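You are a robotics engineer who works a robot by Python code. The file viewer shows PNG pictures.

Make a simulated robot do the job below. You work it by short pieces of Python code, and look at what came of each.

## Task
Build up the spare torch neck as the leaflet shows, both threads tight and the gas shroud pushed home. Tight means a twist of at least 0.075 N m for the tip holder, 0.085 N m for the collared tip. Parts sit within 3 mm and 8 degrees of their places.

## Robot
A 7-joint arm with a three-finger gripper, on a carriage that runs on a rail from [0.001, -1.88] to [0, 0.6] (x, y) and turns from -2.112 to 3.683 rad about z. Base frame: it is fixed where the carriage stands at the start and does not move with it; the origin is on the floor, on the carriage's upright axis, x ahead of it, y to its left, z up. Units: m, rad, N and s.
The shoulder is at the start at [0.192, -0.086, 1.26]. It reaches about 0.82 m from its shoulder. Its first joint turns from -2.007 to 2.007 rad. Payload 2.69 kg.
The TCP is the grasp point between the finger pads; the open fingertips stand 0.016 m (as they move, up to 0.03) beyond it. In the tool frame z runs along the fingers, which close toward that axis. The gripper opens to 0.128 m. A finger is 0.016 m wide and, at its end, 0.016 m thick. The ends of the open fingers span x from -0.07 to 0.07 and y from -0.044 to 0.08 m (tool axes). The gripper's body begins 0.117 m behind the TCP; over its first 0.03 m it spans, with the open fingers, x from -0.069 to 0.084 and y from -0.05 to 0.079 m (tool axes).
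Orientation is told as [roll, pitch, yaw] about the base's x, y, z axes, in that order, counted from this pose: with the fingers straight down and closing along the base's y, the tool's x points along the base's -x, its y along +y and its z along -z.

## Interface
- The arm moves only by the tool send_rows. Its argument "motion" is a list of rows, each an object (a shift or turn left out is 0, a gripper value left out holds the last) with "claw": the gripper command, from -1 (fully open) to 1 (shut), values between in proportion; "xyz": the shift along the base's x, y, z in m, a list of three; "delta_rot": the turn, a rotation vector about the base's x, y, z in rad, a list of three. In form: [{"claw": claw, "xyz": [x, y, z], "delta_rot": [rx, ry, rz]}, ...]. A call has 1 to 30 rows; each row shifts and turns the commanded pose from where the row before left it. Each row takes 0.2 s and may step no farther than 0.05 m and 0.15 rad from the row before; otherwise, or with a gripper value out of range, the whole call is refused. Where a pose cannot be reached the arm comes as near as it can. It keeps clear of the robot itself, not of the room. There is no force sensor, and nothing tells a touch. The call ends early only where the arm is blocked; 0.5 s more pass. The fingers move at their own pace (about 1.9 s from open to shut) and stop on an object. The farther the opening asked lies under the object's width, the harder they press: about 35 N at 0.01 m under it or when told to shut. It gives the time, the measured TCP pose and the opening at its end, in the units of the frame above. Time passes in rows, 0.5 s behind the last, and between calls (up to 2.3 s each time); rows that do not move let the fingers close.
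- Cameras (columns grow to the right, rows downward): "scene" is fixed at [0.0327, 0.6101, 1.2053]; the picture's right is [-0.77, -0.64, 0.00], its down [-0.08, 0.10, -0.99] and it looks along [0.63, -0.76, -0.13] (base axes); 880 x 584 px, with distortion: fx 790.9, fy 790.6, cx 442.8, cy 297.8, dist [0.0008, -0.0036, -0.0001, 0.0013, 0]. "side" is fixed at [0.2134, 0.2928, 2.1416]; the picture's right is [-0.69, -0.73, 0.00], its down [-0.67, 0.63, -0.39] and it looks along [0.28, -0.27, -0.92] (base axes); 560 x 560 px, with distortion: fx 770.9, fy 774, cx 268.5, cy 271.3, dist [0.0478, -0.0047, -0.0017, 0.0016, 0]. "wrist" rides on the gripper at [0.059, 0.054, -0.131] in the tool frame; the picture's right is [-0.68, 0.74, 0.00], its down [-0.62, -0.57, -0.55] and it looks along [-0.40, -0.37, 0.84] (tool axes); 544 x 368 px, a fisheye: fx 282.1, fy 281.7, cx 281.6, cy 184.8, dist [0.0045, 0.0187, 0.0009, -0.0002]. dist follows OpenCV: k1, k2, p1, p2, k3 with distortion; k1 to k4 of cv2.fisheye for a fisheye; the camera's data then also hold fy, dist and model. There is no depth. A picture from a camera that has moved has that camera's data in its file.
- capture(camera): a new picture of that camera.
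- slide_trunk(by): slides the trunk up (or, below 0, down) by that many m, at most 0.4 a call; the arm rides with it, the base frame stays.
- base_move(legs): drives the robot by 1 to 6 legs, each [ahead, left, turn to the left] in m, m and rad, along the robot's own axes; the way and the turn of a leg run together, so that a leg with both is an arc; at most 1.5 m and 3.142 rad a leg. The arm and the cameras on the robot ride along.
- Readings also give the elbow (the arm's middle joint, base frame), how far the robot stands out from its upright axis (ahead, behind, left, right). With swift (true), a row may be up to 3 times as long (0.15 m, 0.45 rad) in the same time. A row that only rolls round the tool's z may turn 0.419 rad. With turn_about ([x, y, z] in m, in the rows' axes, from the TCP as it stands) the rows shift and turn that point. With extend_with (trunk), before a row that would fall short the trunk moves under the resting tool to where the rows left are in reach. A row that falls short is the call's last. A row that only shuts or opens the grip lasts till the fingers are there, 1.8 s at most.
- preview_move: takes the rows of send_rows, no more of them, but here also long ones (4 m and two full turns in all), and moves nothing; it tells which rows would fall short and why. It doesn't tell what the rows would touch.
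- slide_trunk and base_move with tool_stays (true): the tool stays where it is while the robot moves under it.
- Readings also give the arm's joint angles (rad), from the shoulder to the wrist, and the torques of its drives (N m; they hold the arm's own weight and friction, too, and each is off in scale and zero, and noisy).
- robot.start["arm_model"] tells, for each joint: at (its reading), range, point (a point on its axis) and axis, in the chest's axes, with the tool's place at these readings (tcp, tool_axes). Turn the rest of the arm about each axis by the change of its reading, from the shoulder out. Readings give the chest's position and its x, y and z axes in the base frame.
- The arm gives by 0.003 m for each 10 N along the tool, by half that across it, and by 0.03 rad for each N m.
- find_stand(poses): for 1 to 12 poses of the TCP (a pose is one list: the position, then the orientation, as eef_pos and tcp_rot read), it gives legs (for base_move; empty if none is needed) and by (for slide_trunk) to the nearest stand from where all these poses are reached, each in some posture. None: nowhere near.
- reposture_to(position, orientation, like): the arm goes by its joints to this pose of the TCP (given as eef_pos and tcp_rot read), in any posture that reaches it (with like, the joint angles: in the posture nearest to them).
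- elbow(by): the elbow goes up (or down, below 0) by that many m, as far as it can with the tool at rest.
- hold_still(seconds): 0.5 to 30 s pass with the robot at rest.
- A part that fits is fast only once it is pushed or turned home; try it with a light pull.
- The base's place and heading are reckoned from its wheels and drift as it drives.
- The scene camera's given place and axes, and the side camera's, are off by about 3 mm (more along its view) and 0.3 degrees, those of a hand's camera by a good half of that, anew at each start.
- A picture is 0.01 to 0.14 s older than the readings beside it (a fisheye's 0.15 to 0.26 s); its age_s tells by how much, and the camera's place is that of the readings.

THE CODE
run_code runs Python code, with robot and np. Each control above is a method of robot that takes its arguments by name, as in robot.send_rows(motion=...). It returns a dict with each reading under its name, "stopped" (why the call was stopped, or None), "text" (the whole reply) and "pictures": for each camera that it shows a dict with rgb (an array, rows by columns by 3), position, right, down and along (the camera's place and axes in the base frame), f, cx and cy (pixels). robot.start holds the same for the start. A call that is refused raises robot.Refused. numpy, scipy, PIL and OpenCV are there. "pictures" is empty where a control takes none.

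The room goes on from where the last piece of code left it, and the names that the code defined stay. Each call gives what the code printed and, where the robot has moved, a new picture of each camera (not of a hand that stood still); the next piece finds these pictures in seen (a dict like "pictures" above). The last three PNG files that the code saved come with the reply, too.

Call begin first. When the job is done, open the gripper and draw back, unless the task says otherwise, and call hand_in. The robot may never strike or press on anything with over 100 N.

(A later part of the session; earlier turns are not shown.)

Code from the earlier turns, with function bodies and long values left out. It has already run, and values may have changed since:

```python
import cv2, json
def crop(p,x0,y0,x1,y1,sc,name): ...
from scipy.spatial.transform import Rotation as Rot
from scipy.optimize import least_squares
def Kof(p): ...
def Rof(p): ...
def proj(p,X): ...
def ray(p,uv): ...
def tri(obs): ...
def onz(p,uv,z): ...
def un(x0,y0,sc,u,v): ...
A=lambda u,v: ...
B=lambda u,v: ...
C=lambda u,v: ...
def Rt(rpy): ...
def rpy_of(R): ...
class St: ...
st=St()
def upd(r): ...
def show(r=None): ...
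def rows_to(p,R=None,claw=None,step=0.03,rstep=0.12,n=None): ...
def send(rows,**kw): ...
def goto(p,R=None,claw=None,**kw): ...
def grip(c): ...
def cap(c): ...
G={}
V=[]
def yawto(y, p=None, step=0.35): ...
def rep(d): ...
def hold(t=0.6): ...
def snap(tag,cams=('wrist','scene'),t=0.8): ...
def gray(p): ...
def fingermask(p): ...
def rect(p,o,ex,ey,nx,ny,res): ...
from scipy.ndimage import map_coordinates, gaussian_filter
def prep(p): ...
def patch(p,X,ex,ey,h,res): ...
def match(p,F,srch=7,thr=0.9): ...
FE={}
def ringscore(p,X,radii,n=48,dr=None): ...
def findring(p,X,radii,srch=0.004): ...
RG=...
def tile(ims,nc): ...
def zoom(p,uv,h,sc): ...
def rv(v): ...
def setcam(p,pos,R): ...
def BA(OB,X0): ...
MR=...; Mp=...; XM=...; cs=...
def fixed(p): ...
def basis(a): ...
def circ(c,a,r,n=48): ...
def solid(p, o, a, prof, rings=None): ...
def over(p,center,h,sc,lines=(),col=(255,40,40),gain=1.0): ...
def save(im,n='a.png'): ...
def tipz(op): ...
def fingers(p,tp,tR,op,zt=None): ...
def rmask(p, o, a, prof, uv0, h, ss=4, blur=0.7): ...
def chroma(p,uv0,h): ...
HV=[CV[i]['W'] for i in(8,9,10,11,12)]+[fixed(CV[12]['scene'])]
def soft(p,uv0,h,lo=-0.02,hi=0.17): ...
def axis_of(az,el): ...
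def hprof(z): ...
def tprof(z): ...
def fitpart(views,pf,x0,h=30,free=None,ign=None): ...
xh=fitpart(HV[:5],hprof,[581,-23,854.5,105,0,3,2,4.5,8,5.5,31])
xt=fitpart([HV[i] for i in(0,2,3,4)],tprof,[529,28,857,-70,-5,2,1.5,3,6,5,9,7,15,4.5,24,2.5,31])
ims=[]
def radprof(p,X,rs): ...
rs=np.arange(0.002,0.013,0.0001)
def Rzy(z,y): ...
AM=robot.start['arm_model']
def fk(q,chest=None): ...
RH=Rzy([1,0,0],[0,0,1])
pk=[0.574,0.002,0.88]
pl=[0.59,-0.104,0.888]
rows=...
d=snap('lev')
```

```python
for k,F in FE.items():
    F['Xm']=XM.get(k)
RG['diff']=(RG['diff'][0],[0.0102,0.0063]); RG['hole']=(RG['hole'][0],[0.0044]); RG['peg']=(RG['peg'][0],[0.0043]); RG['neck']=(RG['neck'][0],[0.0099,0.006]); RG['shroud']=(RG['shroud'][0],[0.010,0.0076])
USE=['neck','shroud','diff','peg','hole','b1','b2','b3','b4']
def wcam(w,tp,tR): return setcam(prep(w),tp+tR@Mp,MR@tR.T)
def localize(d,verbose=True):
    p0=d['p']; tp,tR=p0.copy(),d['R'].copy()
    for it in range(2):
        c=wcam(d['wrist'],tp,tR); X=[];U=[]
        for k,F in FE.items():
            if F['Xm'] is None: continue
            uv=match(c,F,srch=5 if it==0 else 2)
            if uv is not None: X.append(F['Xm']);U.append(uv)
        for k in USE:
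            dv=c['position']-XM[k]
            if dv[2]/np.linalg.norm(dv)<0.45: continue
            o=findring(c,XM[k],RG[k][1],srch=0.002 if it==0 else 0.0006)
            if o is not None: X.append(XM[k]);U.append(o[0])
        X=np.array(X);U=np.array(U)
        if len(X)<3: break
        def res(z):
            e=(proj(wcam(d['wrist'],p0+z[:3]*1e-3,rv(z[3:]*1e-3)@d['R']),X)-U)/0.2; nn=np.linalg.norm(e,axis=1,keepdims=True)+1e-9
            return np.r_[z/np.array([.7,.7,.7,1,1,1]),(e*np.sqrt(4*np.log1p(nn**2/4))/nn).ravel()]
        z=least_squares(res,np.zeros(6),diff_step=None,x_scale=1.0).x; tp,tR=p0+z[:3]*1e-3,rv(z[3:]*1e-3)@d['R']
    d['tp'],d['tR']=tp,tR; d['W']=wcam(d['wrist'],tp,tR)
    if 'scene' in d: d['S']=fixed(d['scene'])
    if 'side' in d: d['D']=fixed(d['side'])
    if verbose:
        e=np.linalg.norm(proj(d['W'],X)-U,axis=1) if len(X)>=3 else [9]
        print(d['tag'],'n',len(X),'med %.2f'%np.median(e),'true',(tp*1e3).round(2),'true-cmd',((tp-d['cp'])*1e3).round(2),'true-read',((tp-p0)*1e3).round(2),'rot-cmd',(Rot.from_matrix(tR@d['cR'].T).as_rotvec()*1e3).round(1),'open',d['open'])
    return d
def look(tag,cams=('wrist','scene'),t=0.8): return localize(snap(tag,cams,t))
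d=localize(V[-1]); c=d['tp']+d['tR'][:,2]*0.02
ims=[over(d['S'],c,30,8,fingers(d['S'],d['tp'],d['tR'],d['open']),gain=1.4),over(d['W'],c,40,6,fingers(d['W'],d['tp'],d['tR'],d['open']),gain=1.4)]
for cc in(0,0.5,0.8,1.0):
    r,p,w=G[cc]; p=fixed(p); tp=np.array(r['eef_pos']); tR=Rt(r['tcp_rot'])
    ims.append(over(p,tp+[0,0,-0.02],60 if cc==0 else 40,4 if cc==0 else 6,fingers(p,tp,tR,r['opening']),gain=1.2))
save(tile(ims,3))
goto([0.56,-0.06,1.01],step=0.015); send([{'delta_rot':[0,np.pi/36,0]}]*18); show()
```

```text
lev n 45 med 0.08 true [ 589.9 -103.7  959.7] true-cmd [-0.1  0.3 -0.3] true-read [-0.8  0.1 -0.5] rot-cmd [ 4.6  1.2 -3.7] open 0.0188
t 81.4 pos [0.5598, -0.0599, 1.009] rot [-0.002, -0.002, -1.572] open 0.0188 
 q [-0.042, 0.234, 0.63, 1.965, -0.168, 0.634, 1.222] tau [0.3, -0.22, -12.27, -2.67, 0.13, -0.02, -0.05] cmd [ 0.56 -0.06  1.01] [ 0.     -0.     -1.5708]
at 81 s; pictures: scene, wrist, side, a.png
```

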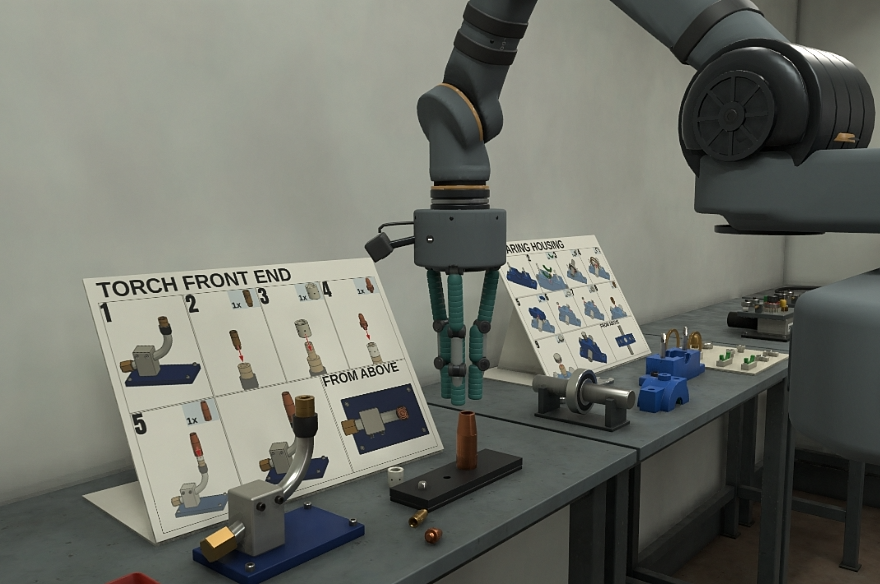

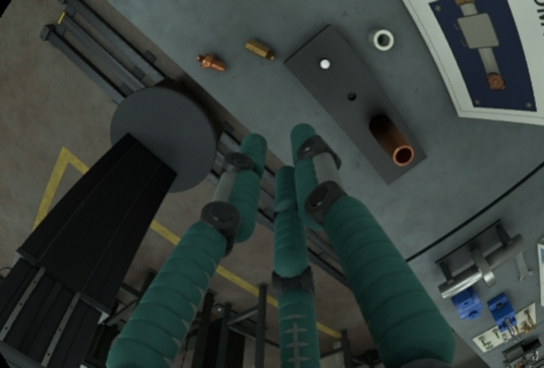

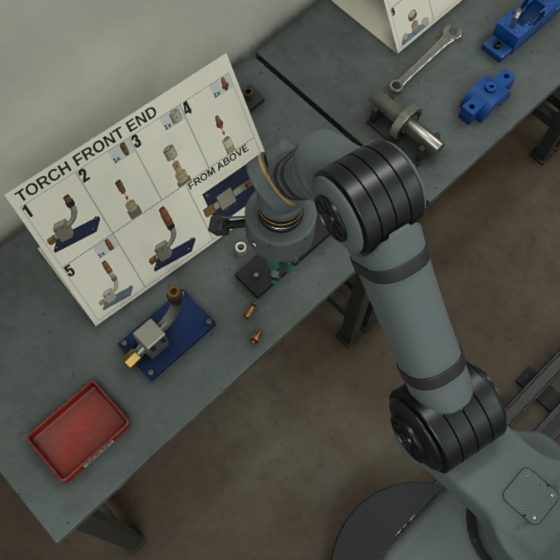

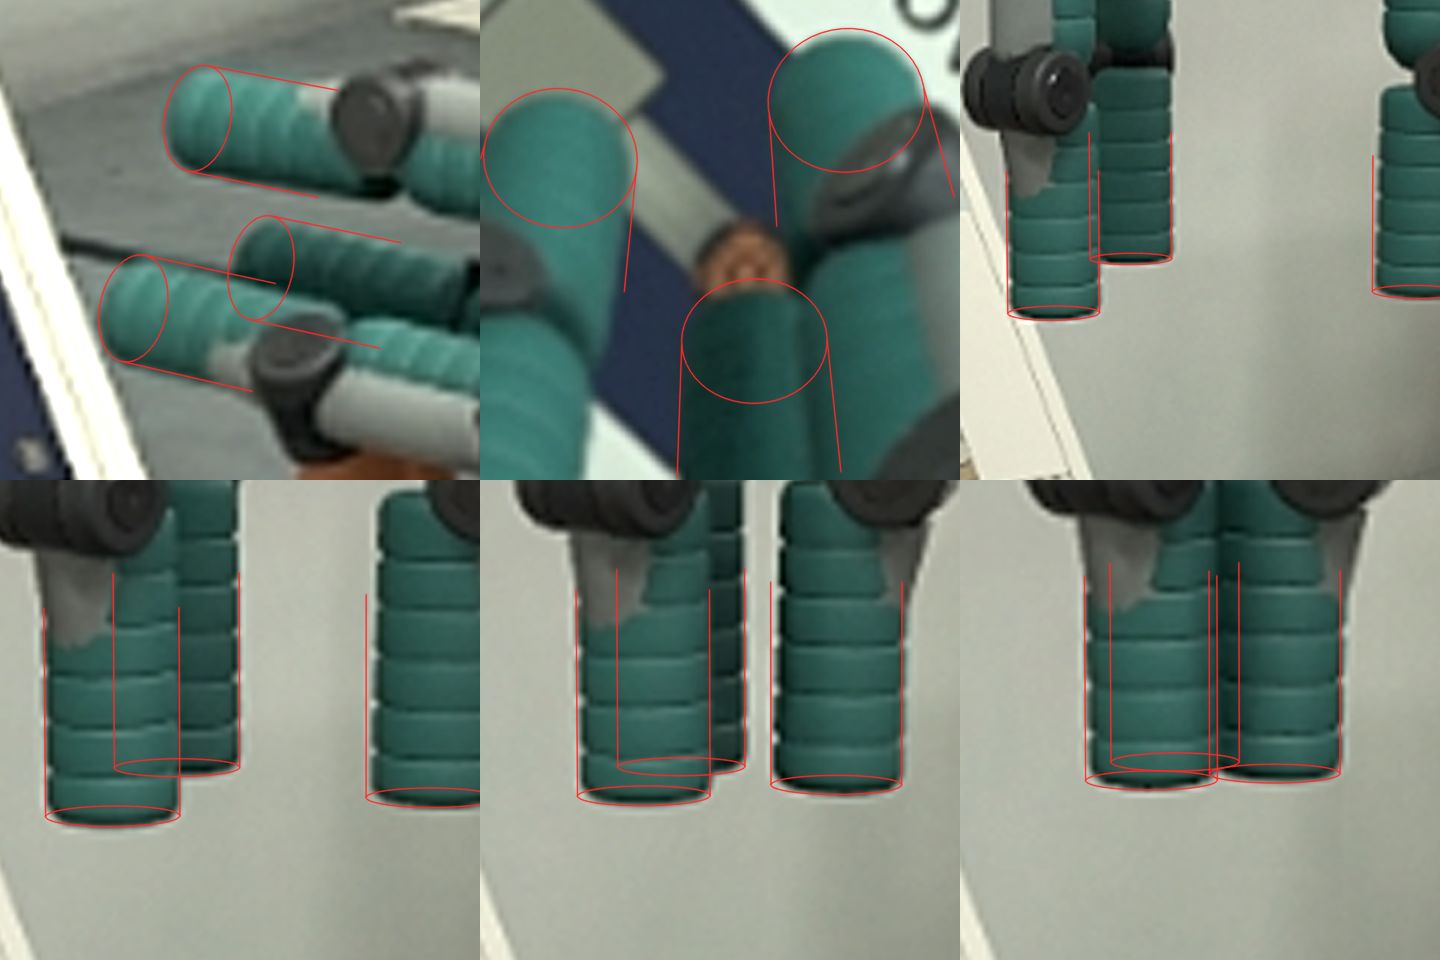

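```python
ha=axis_of(np.radians(xh[3]),0); ho=xh[:3]*1e-3
pick=ho+ha*0.0278; pick[2]=0.879
yw=np.radians(xh[3])-np.pi/2
grip(1-0.025/0.064)
goto([pick[0],pick[1],1.0],step=0.02); yawto(yw); goto(pick+[0,0,0.045],step=0.015); goto(pick+[0,0,0.018],step=0.007)
d=look('hov'); show()
HP=hprof(xh[5:]); TP=tprof(xt[5:])
def both(d,c,lines=lambda p:[],hs=30,hw=48,gain=1.4,fing=True,n=720):
    out=[]
    for p,h in((d['S'],hs),(d['W'],hw)):
        out.append(over(p,c,h,n/2/h,(fingers(p,d['tp'],d['tR'],d['open']) if fing else [])+lines(p),gain=gain))
    return np.hstack(out)
ta=axis_of(*np.radians(xt[3:5])); to=xt[:3]*1e-3
save(both(d,pick-[0,0,0.018],lambda p:solid(p,ho,ha,HP)+solid(p,to,ta,TP),hs=40,hw=60))
```

```text
hov n 10 med 0.14 true [573.82   2.89 895.91] true-cmd [ 0.05  0.03 -1.09] true-read [ 0.72  0.59 -0.79] rot-cmd [-1.2  0.   0.6] open 0.0253
t 88.4 pos [0.5731, 0.0023, 0.8967] rot [-0.001, 0.0, 0.296] open 0.0253 
 q [0.11, -0.168, 1.033, 1.854, -0.077, 0.293, -0.311] tau [0.23, 0.13, -13.82, -1.69, 0.04, 0.07, 0.01] cmd [0.5738 0.0029 0.897 ] [0.    0.    0.296]
at 88 s; pictures: scene, wrist, side, a.png
```

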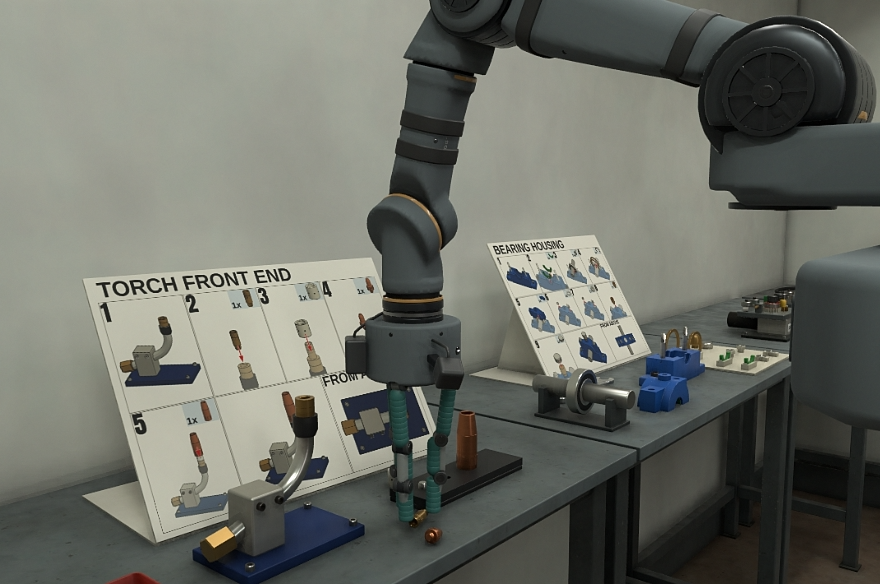

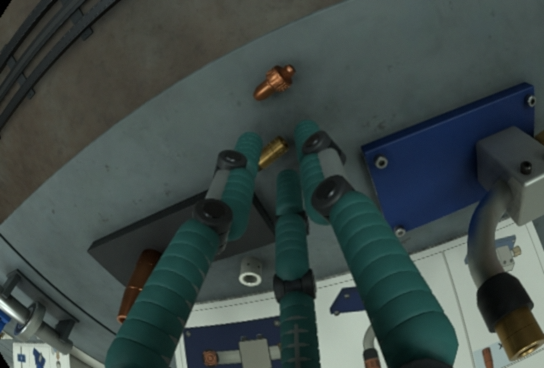

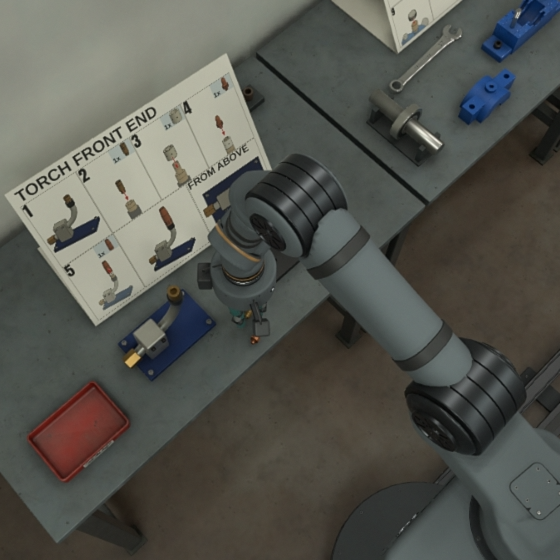

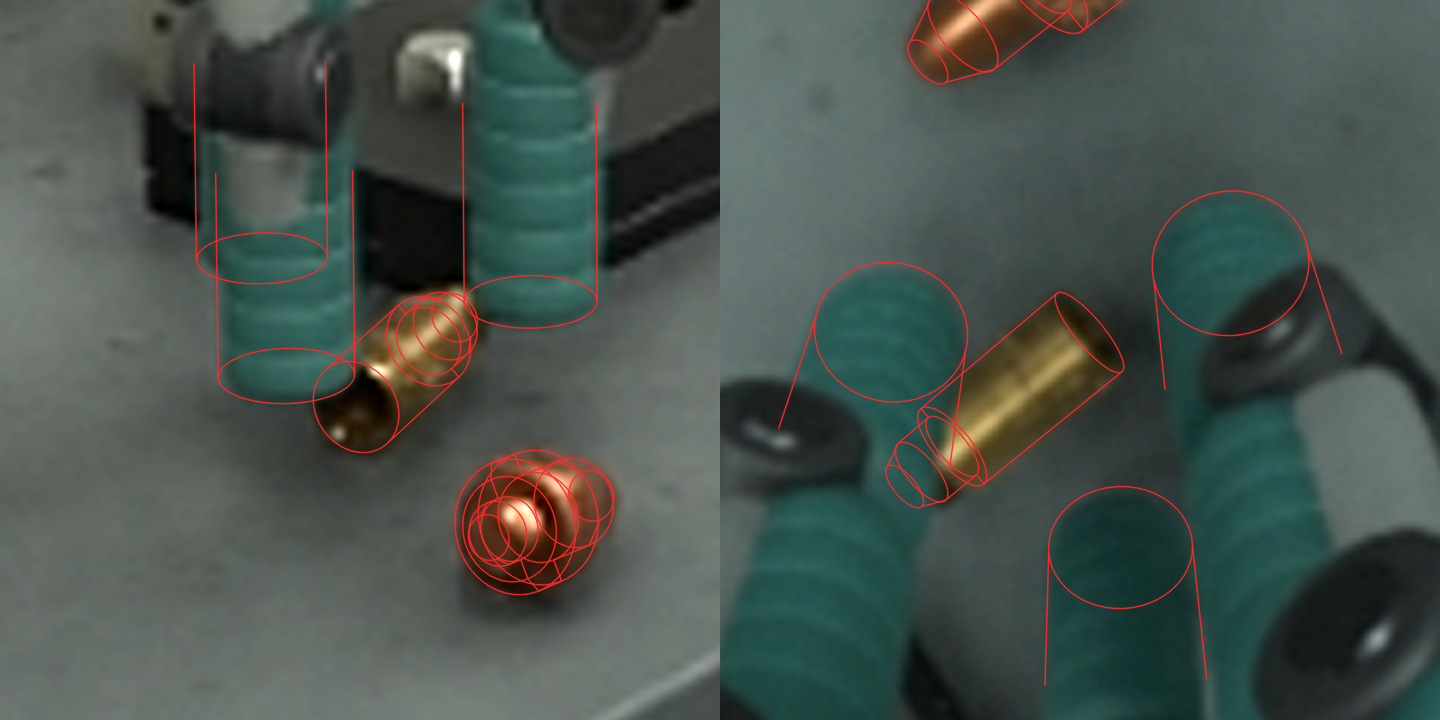

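```python
def op2c(op): return 1-op/0.064
goto([pick[0],pick[1],0.886],step=0.004); goto([pick[0],pick[1],0.8808],step=0.0015)
d1=look('down'); show()
grip(op2c(0.019)); grip(op2c(0.012))
d=look('pinch'); show()
save(np.vstack([both(e,pick-[0,0,0.022],lambda p:solid(p,ho,ha,HP,rings=[0,4]),hs=28,hw=42,n=600) for e in(d1,d)]))
```

```text
down n 6 med 0.09 true [574.18   3.07 879.41] true-cmd [ 0.41  0.21 -1.39] true-read [ 1.08 -0.73 -0.19] rot-cmd [-1.4 -0.4  0.5] open 0.0253
t 91.3 pos [0.5731, 0.0038, 0.8796] rot [-0.001, 0.0, 0.296] open 0.0253 
 q [0.108, -0.164, 1.087, 1.826, -0.07, 0.264, -0.304] tau [0.4, 0.27, -13.79, -1.6, 0.01, 0.08, 0.0] cmd [0.5738 0.0029 0.8808] [0.    0.    0.296]
pinch n 5 med 0.11 true [574.16   3.05 879.31] true-cmd [ 0.39  0.19 -1.49] true-read [ 1.06 -0.75 -0.19] rot-cmd [-1.4 -0.4  0.5] open 0.0148
t 93.3 pos [0.5731, 0.0038, 0.8795] rot [-0.001, 0.0, 0.296] open 0.0148 
 q [0.108, -0.164, 1.087, 1.826, -0.07, 0.264, -0.304] tau [0.24, 0.36, -13.7, -1.78, 0.03, 0.09, -0.02] cmd [0.5738 0.0029 0.8808] [0.    0.    0.296]
at 93 s; pictures: scene, wrist, side, a.png
```

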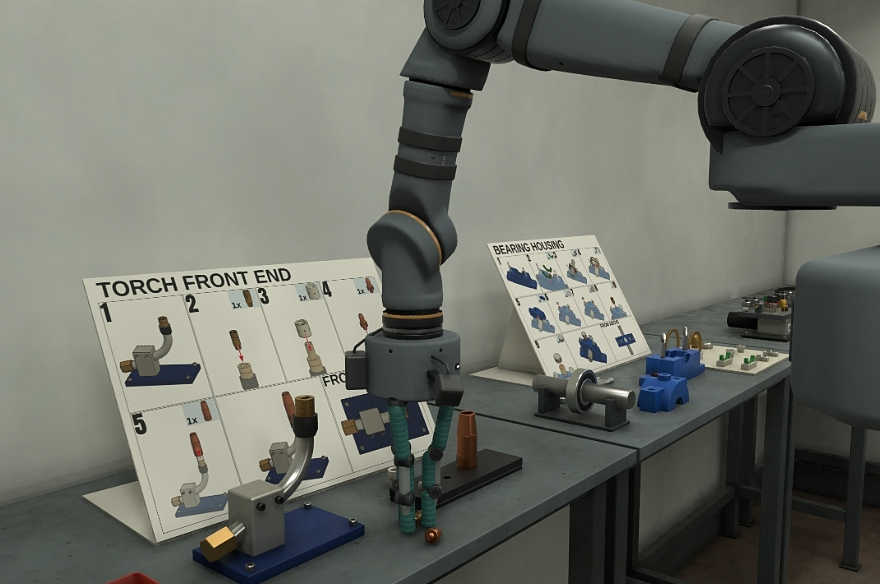

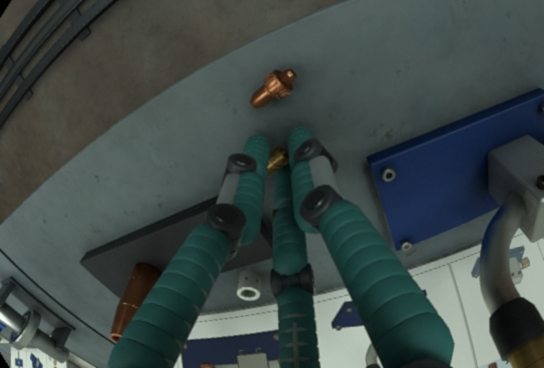

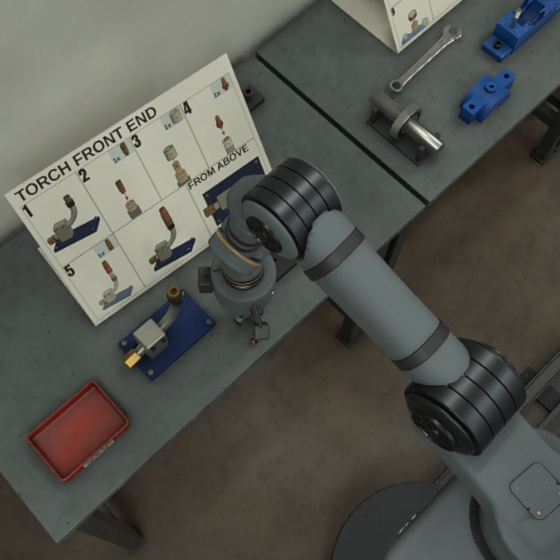

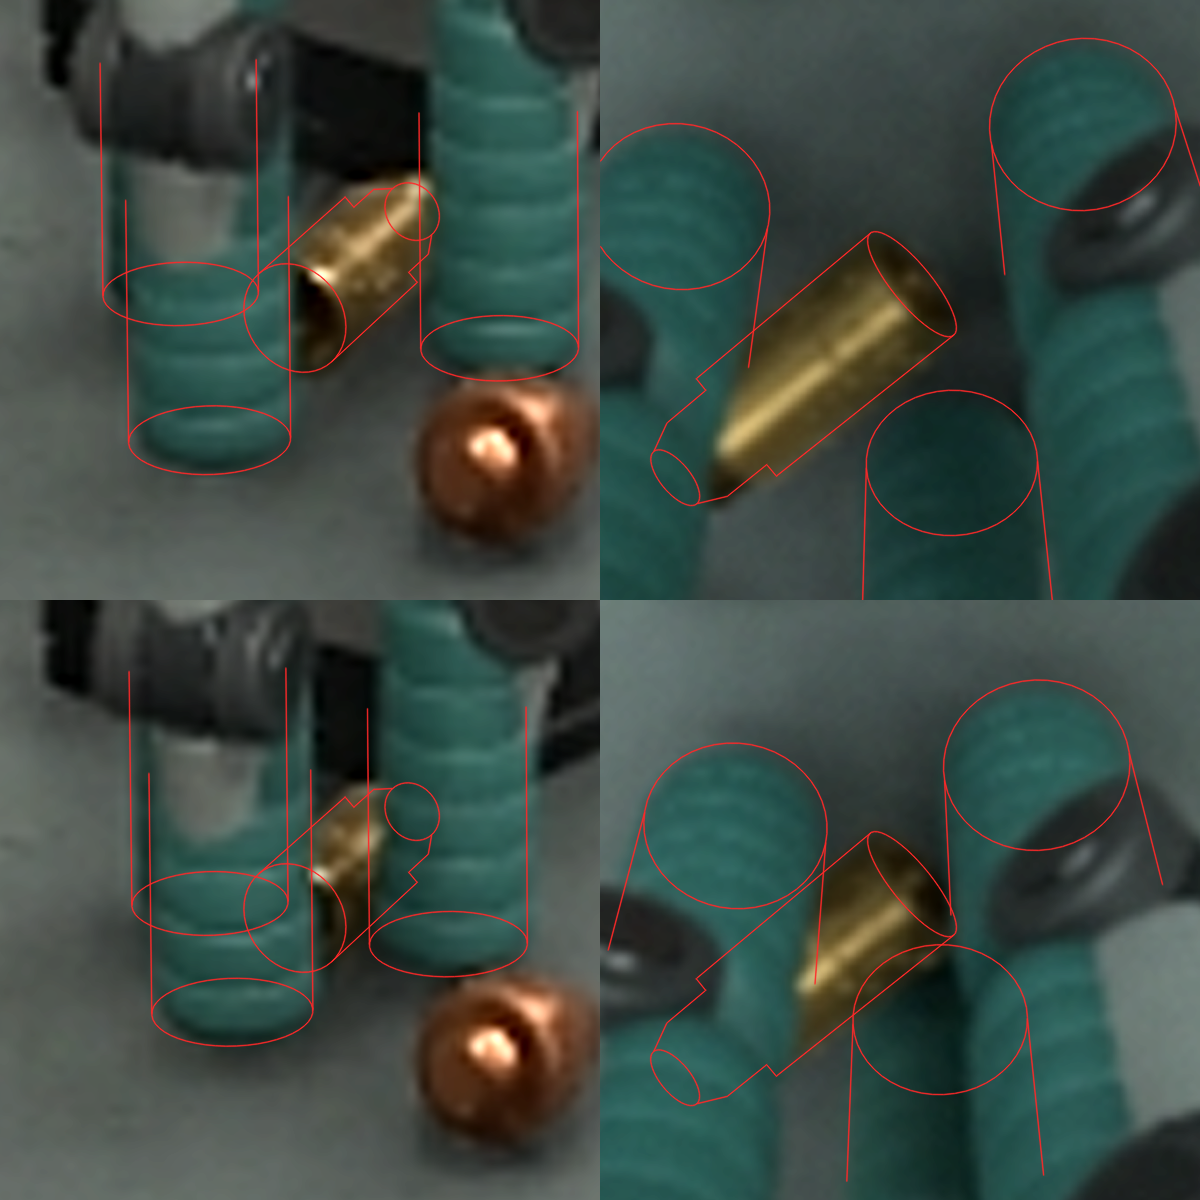

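```python
grip(op2c(0.0085)); print(st.r['opening'])
goto(st.p+[0,0,0.010],step=0.002); d=look('lift'); show()
# in-hand pose as at the pinch
e=V[-2]; ho_t=e['tR'].T@(ho-e['tp']); ha_t=e['tR'].T@ha; print(ho_t,ha_t)
def held(d,o,a,prof,rings=None): return lambda p:solid(p,d['tp']+d['tR']@o,d['tR']@a,prof,rings)
save(both(d,d['tp']-[0,0,0.022],held(d,ho_t,ha_t,HP,[0,4]),hs=28,hw=42))
```

```text
0.0145
lift n 7 med 0.12 true [573.62   2.91 889.17] true-cmd [-0.15  0.04 -1.63] true-read [-0.08  0.71 -1.03] rot-cmd [-1.4 -0.3  0.3] open 0.0145
t 100.9 pos [0.5737, 0.0022, 0.8902] rot [-0.001, 0.0, 0.296] open 0.0145 
 q [0.11, -0.166, 1.056, 1.843, -0.073, 0.279, -0.307] tau [0.2, 0.38, -13.62, -1.85, 0.02, 0.08, 0.0] cmd [0.5738 0.0029 0.8908] [0.    0.    0.296]
[ 0.0004 -0.0278  0.0237] [-0.0005  1.     -0.0014]
at 101 s; pictures: scene, wrist, side, a.png
```

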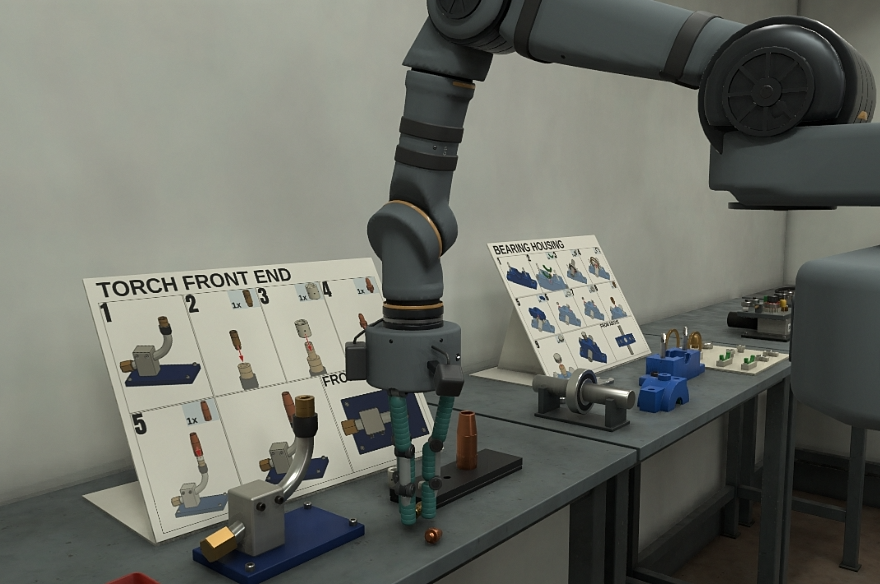

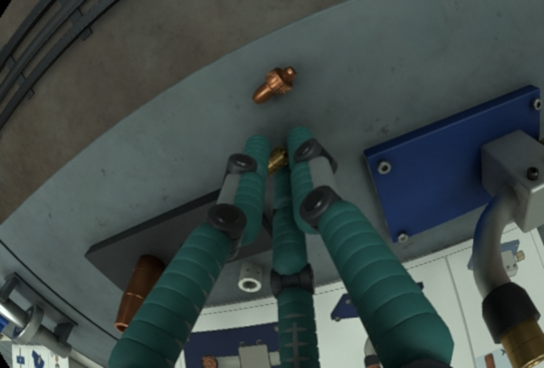

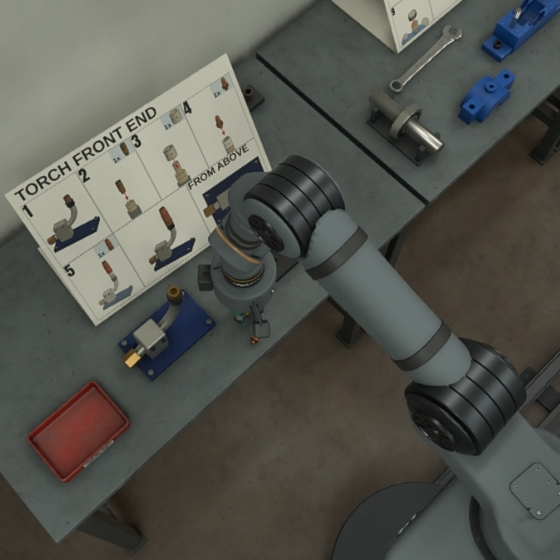

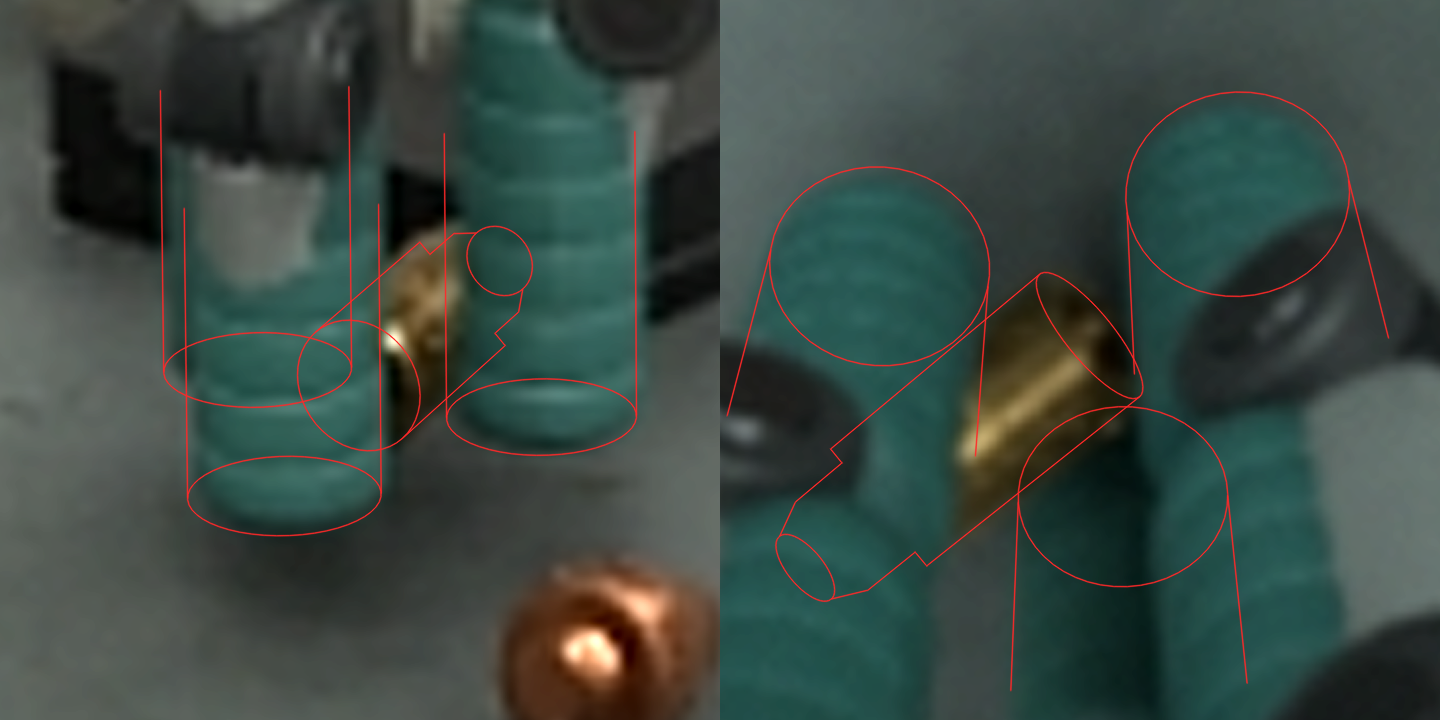

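```python
goto([st.p[0],st.p[1],0.99],step=0.012); goto([0.585,-0.07,1.0],step=0.015); yawto(-np.pi/2,step=0.2)
d1=look('carry')
send([{'delta_rot':[0,-np.pi/36,0]}]*18); show()
tgt=XM['hole']+[0,0,0.035]-st.R@ho_t
goto([tgt[0],tgt[1],0.97],step=0.012); goto(tgt,step=0.008)
d=look('overhole',cams=('wrist','scene','side')); show()
save(np.vstack([both(e,e['tp']+e['tR']@(ho_t+[0,.012,0]),held(e,ho_t,ha_t,HP,[0,4]),hs=28,hw=42,n=600) for e in(d1,d)]))
```

```text
carry n 11 med 0.04 true [584.66 -70.47 998.49] true-cmd [-0.34 -0.47 -1.51] true-read [ 0.46 -0.57 -0.21] rot-cmd [-3.1  3.  -4.4] open 0.0145
t 115.9 pos [0.5835, -0.0714, 0.999] rot [1.57, 0.007, -1.573] open 0.0145 
 q [1.742, -2.044, 1.513, 1.799, 1.054, -2.15, 2.375] tau [-0.36, 0.7, -14.01, -1.72, 0.2, -1.39, 0.02] cmd [ 0.585 -0.07   1.   ] [ 1.5708  0.     -1.5708]
overhole n 41 med 0.08 true [ 589.9  -105.35  927.91] true-cmd [-1.48 -0.65 -0.54] true-read [-1.3  -0.65 -0.29] rot-cmd [ 5.8  4.8 -2.8] open 0.0145
t 119.6 pos [0.5912, -0.1047, 0.9282] rot [1.565, 0.005, -1.573] open 0.0145 
 q [1.676, -1.866, 1.763, 1.543, 0.939, -2.147, 2.353] tau [0.24, 0.14, -13.69, -1.67, 0.08, -1.4, 0.01] cmd [ 0.5914 -0.1047  0.9285] [ 1.5708  0.     -1.5708]
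at 120 s; pictures: scene, wrist, side, a.png
```

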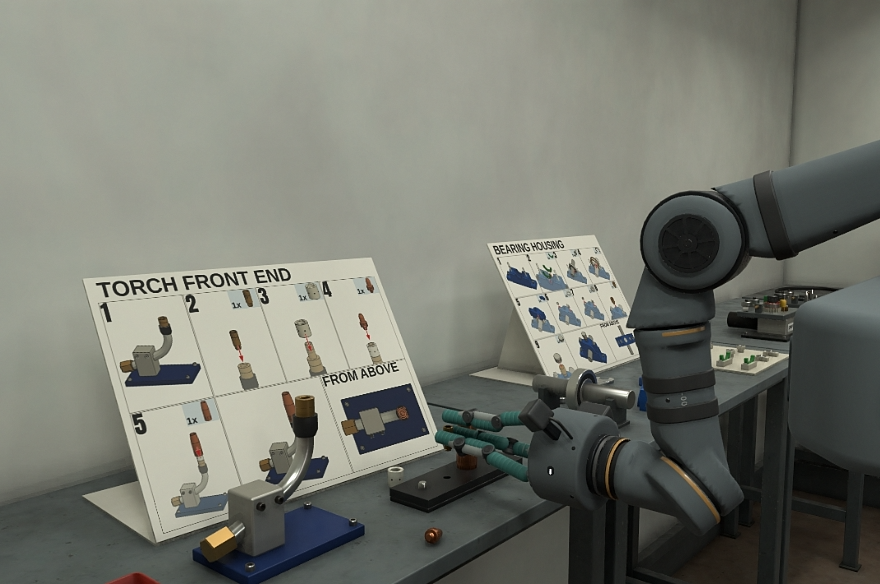

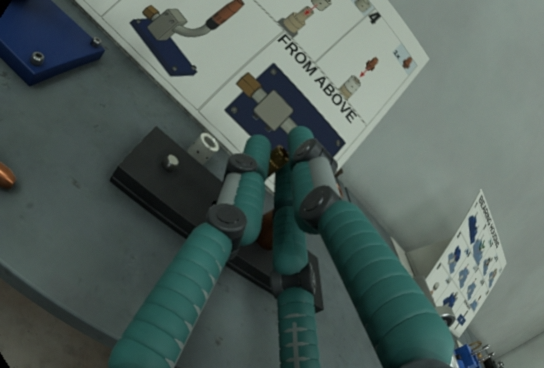

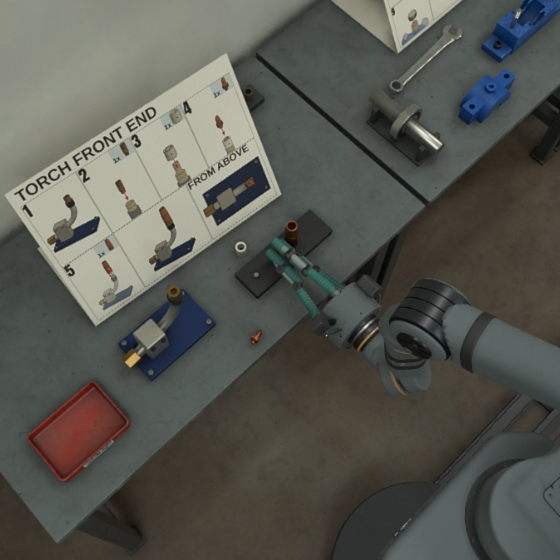

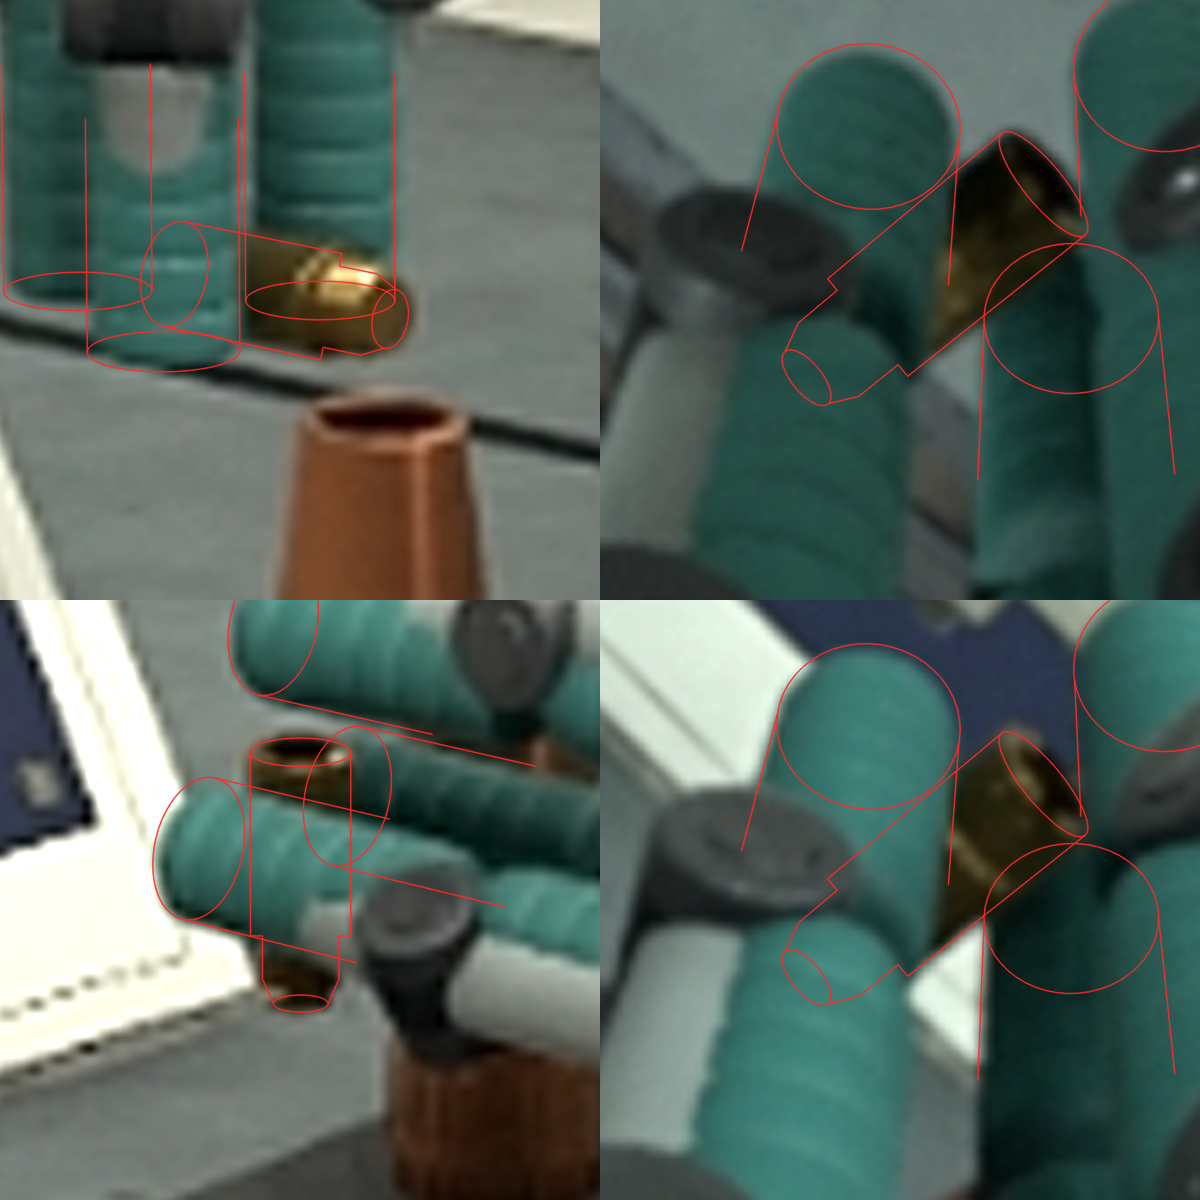

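```python
def pt_true(d,o): return d['tp']+d['tR']@o
Rn=rv([0,np.radians(4),0])@RH
goto(XM['hole']+[0.0008,0.0004,0.020]-Rn@ho_t,Rn,n=5); goto(XM['hole']+[0.0008,0.0004,0.004]-Rn@ho_t,step=0.003)
d=look('overhole2'); show(); print('stub-hole',(pt_true(d,ho_t)-XM['hole'])*1e3)
ring=lambda k,r:[circ(XM[k],[0,0,1],r)]
save(both(d,pt_true(d,ho_t+[0,.008,0]),lambda p:held(d,ho_t,ha_t,HP,[0,4])(p)+ring('hole',.0044),hs=30,hw=42,gain=1.8))
```

```text
overhole2 n 33 med 0.07 true [ 593.64 -104.86  897.88] true-cmd [-0.54 -0.56 -1.15] true-read [ 0.14 -0.26  0.68] rot-cmd [ 1.1  0.4 -2.4] open 0.0145
t 125.7 pos [0.5935, -0.1046, 0.8972] rot [1.501, 0.001, -1.573] open 0.0145 
 q [1.599, -1.799, 1.803, 1.518, 0.901, -2.066, 2.306] tau [0.29, 0.41, -13.58, -1.71, 0.09, -1.44, 0.02] cmd [ 0.5942 -0.1043  0.899 ] [ 1.501   0.     -1.5708]
stub-hole [ 0.2539 -0.1778  2.8393]
at 126 s; pictures: scene, wrist, side, a.png
```

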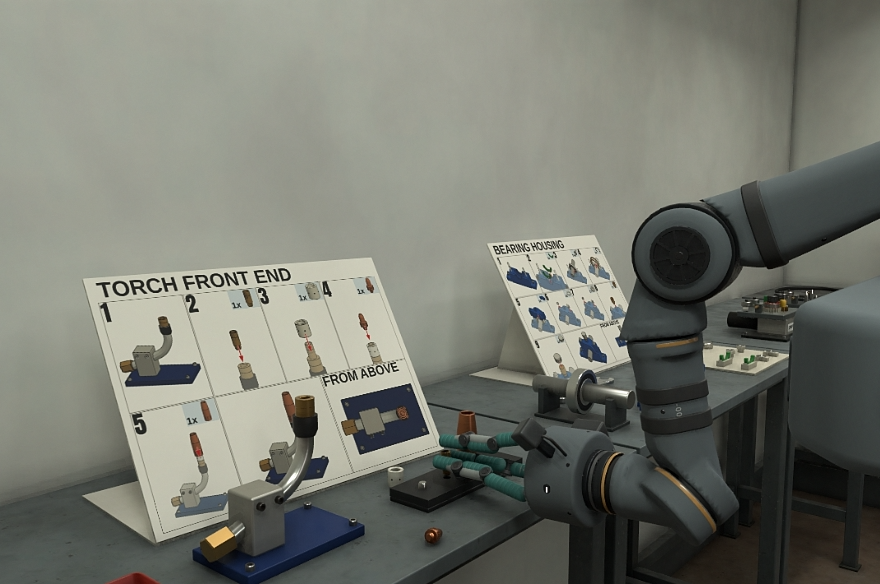

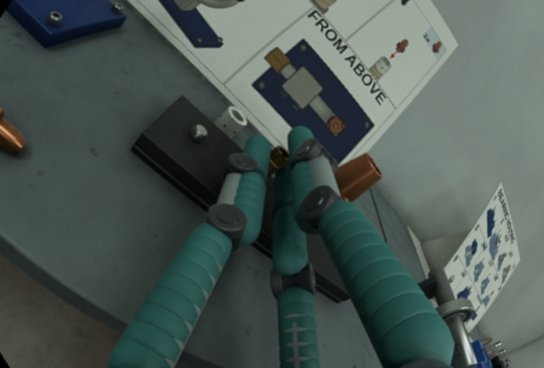

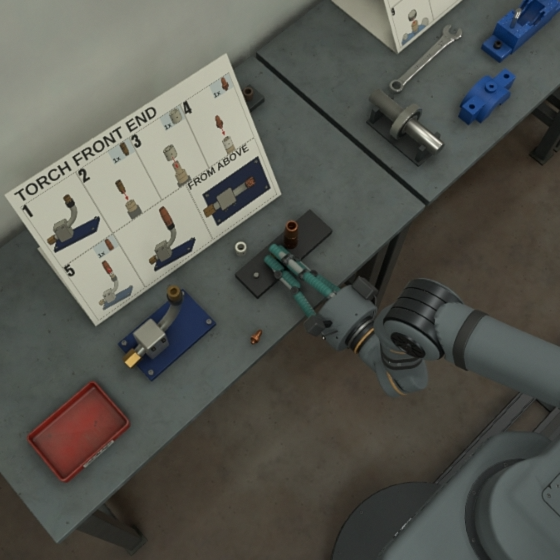

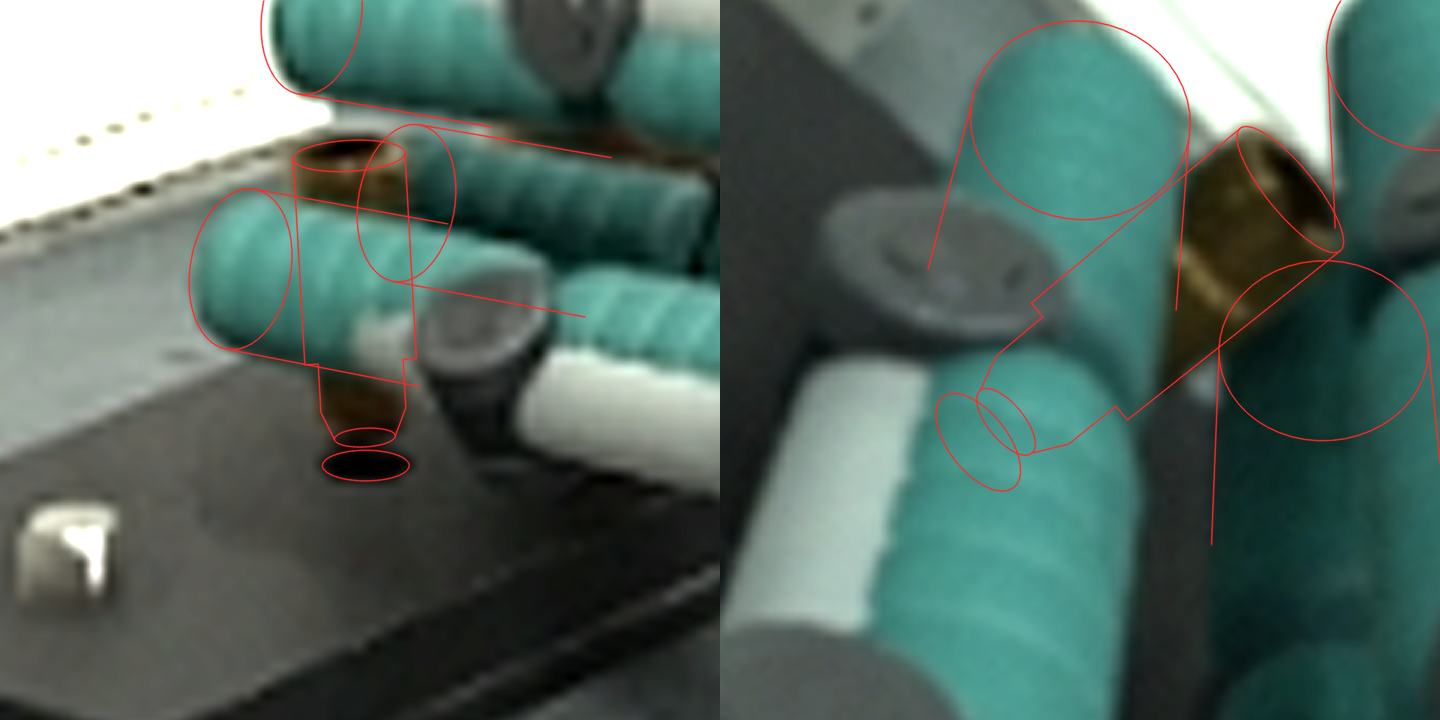

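```python
goto(st.p+[-0.0004,0.0001,-0.005],step=0.001)
d1=look('in1'); show(); print('stub-hole',(pt_true(d1,ho_t)-XM['hole'])*1e3)
goto(st.p+[-0.0002,0.0,-0.003],step=0.001)
d=look('in2'); show(); print('stub-hole',(pt_true(d,ho_t)-XM['hole'])*1e3)
save(np.vstack([both(e,pt_true(e,ho_t+[0,.010,0]),lambda p:held(e,ho_t,ha_t,HP,[0,4])(p)+ring('hole',.0044),hs=30,hw=42,gain=1.8,n=600,fing=False) for e in (d1,d)]))
```

```text
in1 n 32 med 0.06 true [ 593.61 -104.81  894.89] true-cmd [-0.17 -0.61  0.86] true-read [ 0.31 -0.11 -0.01] rot-cmd [-0.  -6.6 -2.5] open 0.0145
t 130.1 pos [0.5933, -0.1047, 0.8949] rot [1.508, 0.0, -1.573] open 0.0145 
 q [1.593, -1.794, 1.82, 1.496, 0.902, -2.068, 2.306] tau [-0.07, 0.06, -11.32, -0.6, -0.16, -0.49, 0.0] cmd [ 0.5938 -0.1042  0.894 ] [ 1.501   0.     -1.5708]
stub-hole [ 0.4214 -0.1659 -0.0001]
in2 n 32 med 0.06 true [ 593.67 -104.32  894.47] true-cmd [ 0.09 -0.12  3.44] true-read [ 0.27 -0.12 -0.03] rot-cmd [ -0.2 -15.6  -1.1] open 0.0145
t 132.6 pos [0.5934, -0.1042, 0.8945] rot [1.517, 0.001, -1.572] open 0.0145 
 q [1.592, -1.794, 1.833, 1.478, 0.904, -2.072, 2.306] tau [-0.17, 0.06, -8.81, 0.45, -0.26, 0.55, -0.01] cmd [ 0.5936 -0.1042  0.891 ] [ 1.501   0.     -1.5708]
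stub-hole [ 0.7451  0.3509 -0.2184]
at 133 s; pictures: scene, wrist, side, a.png
```

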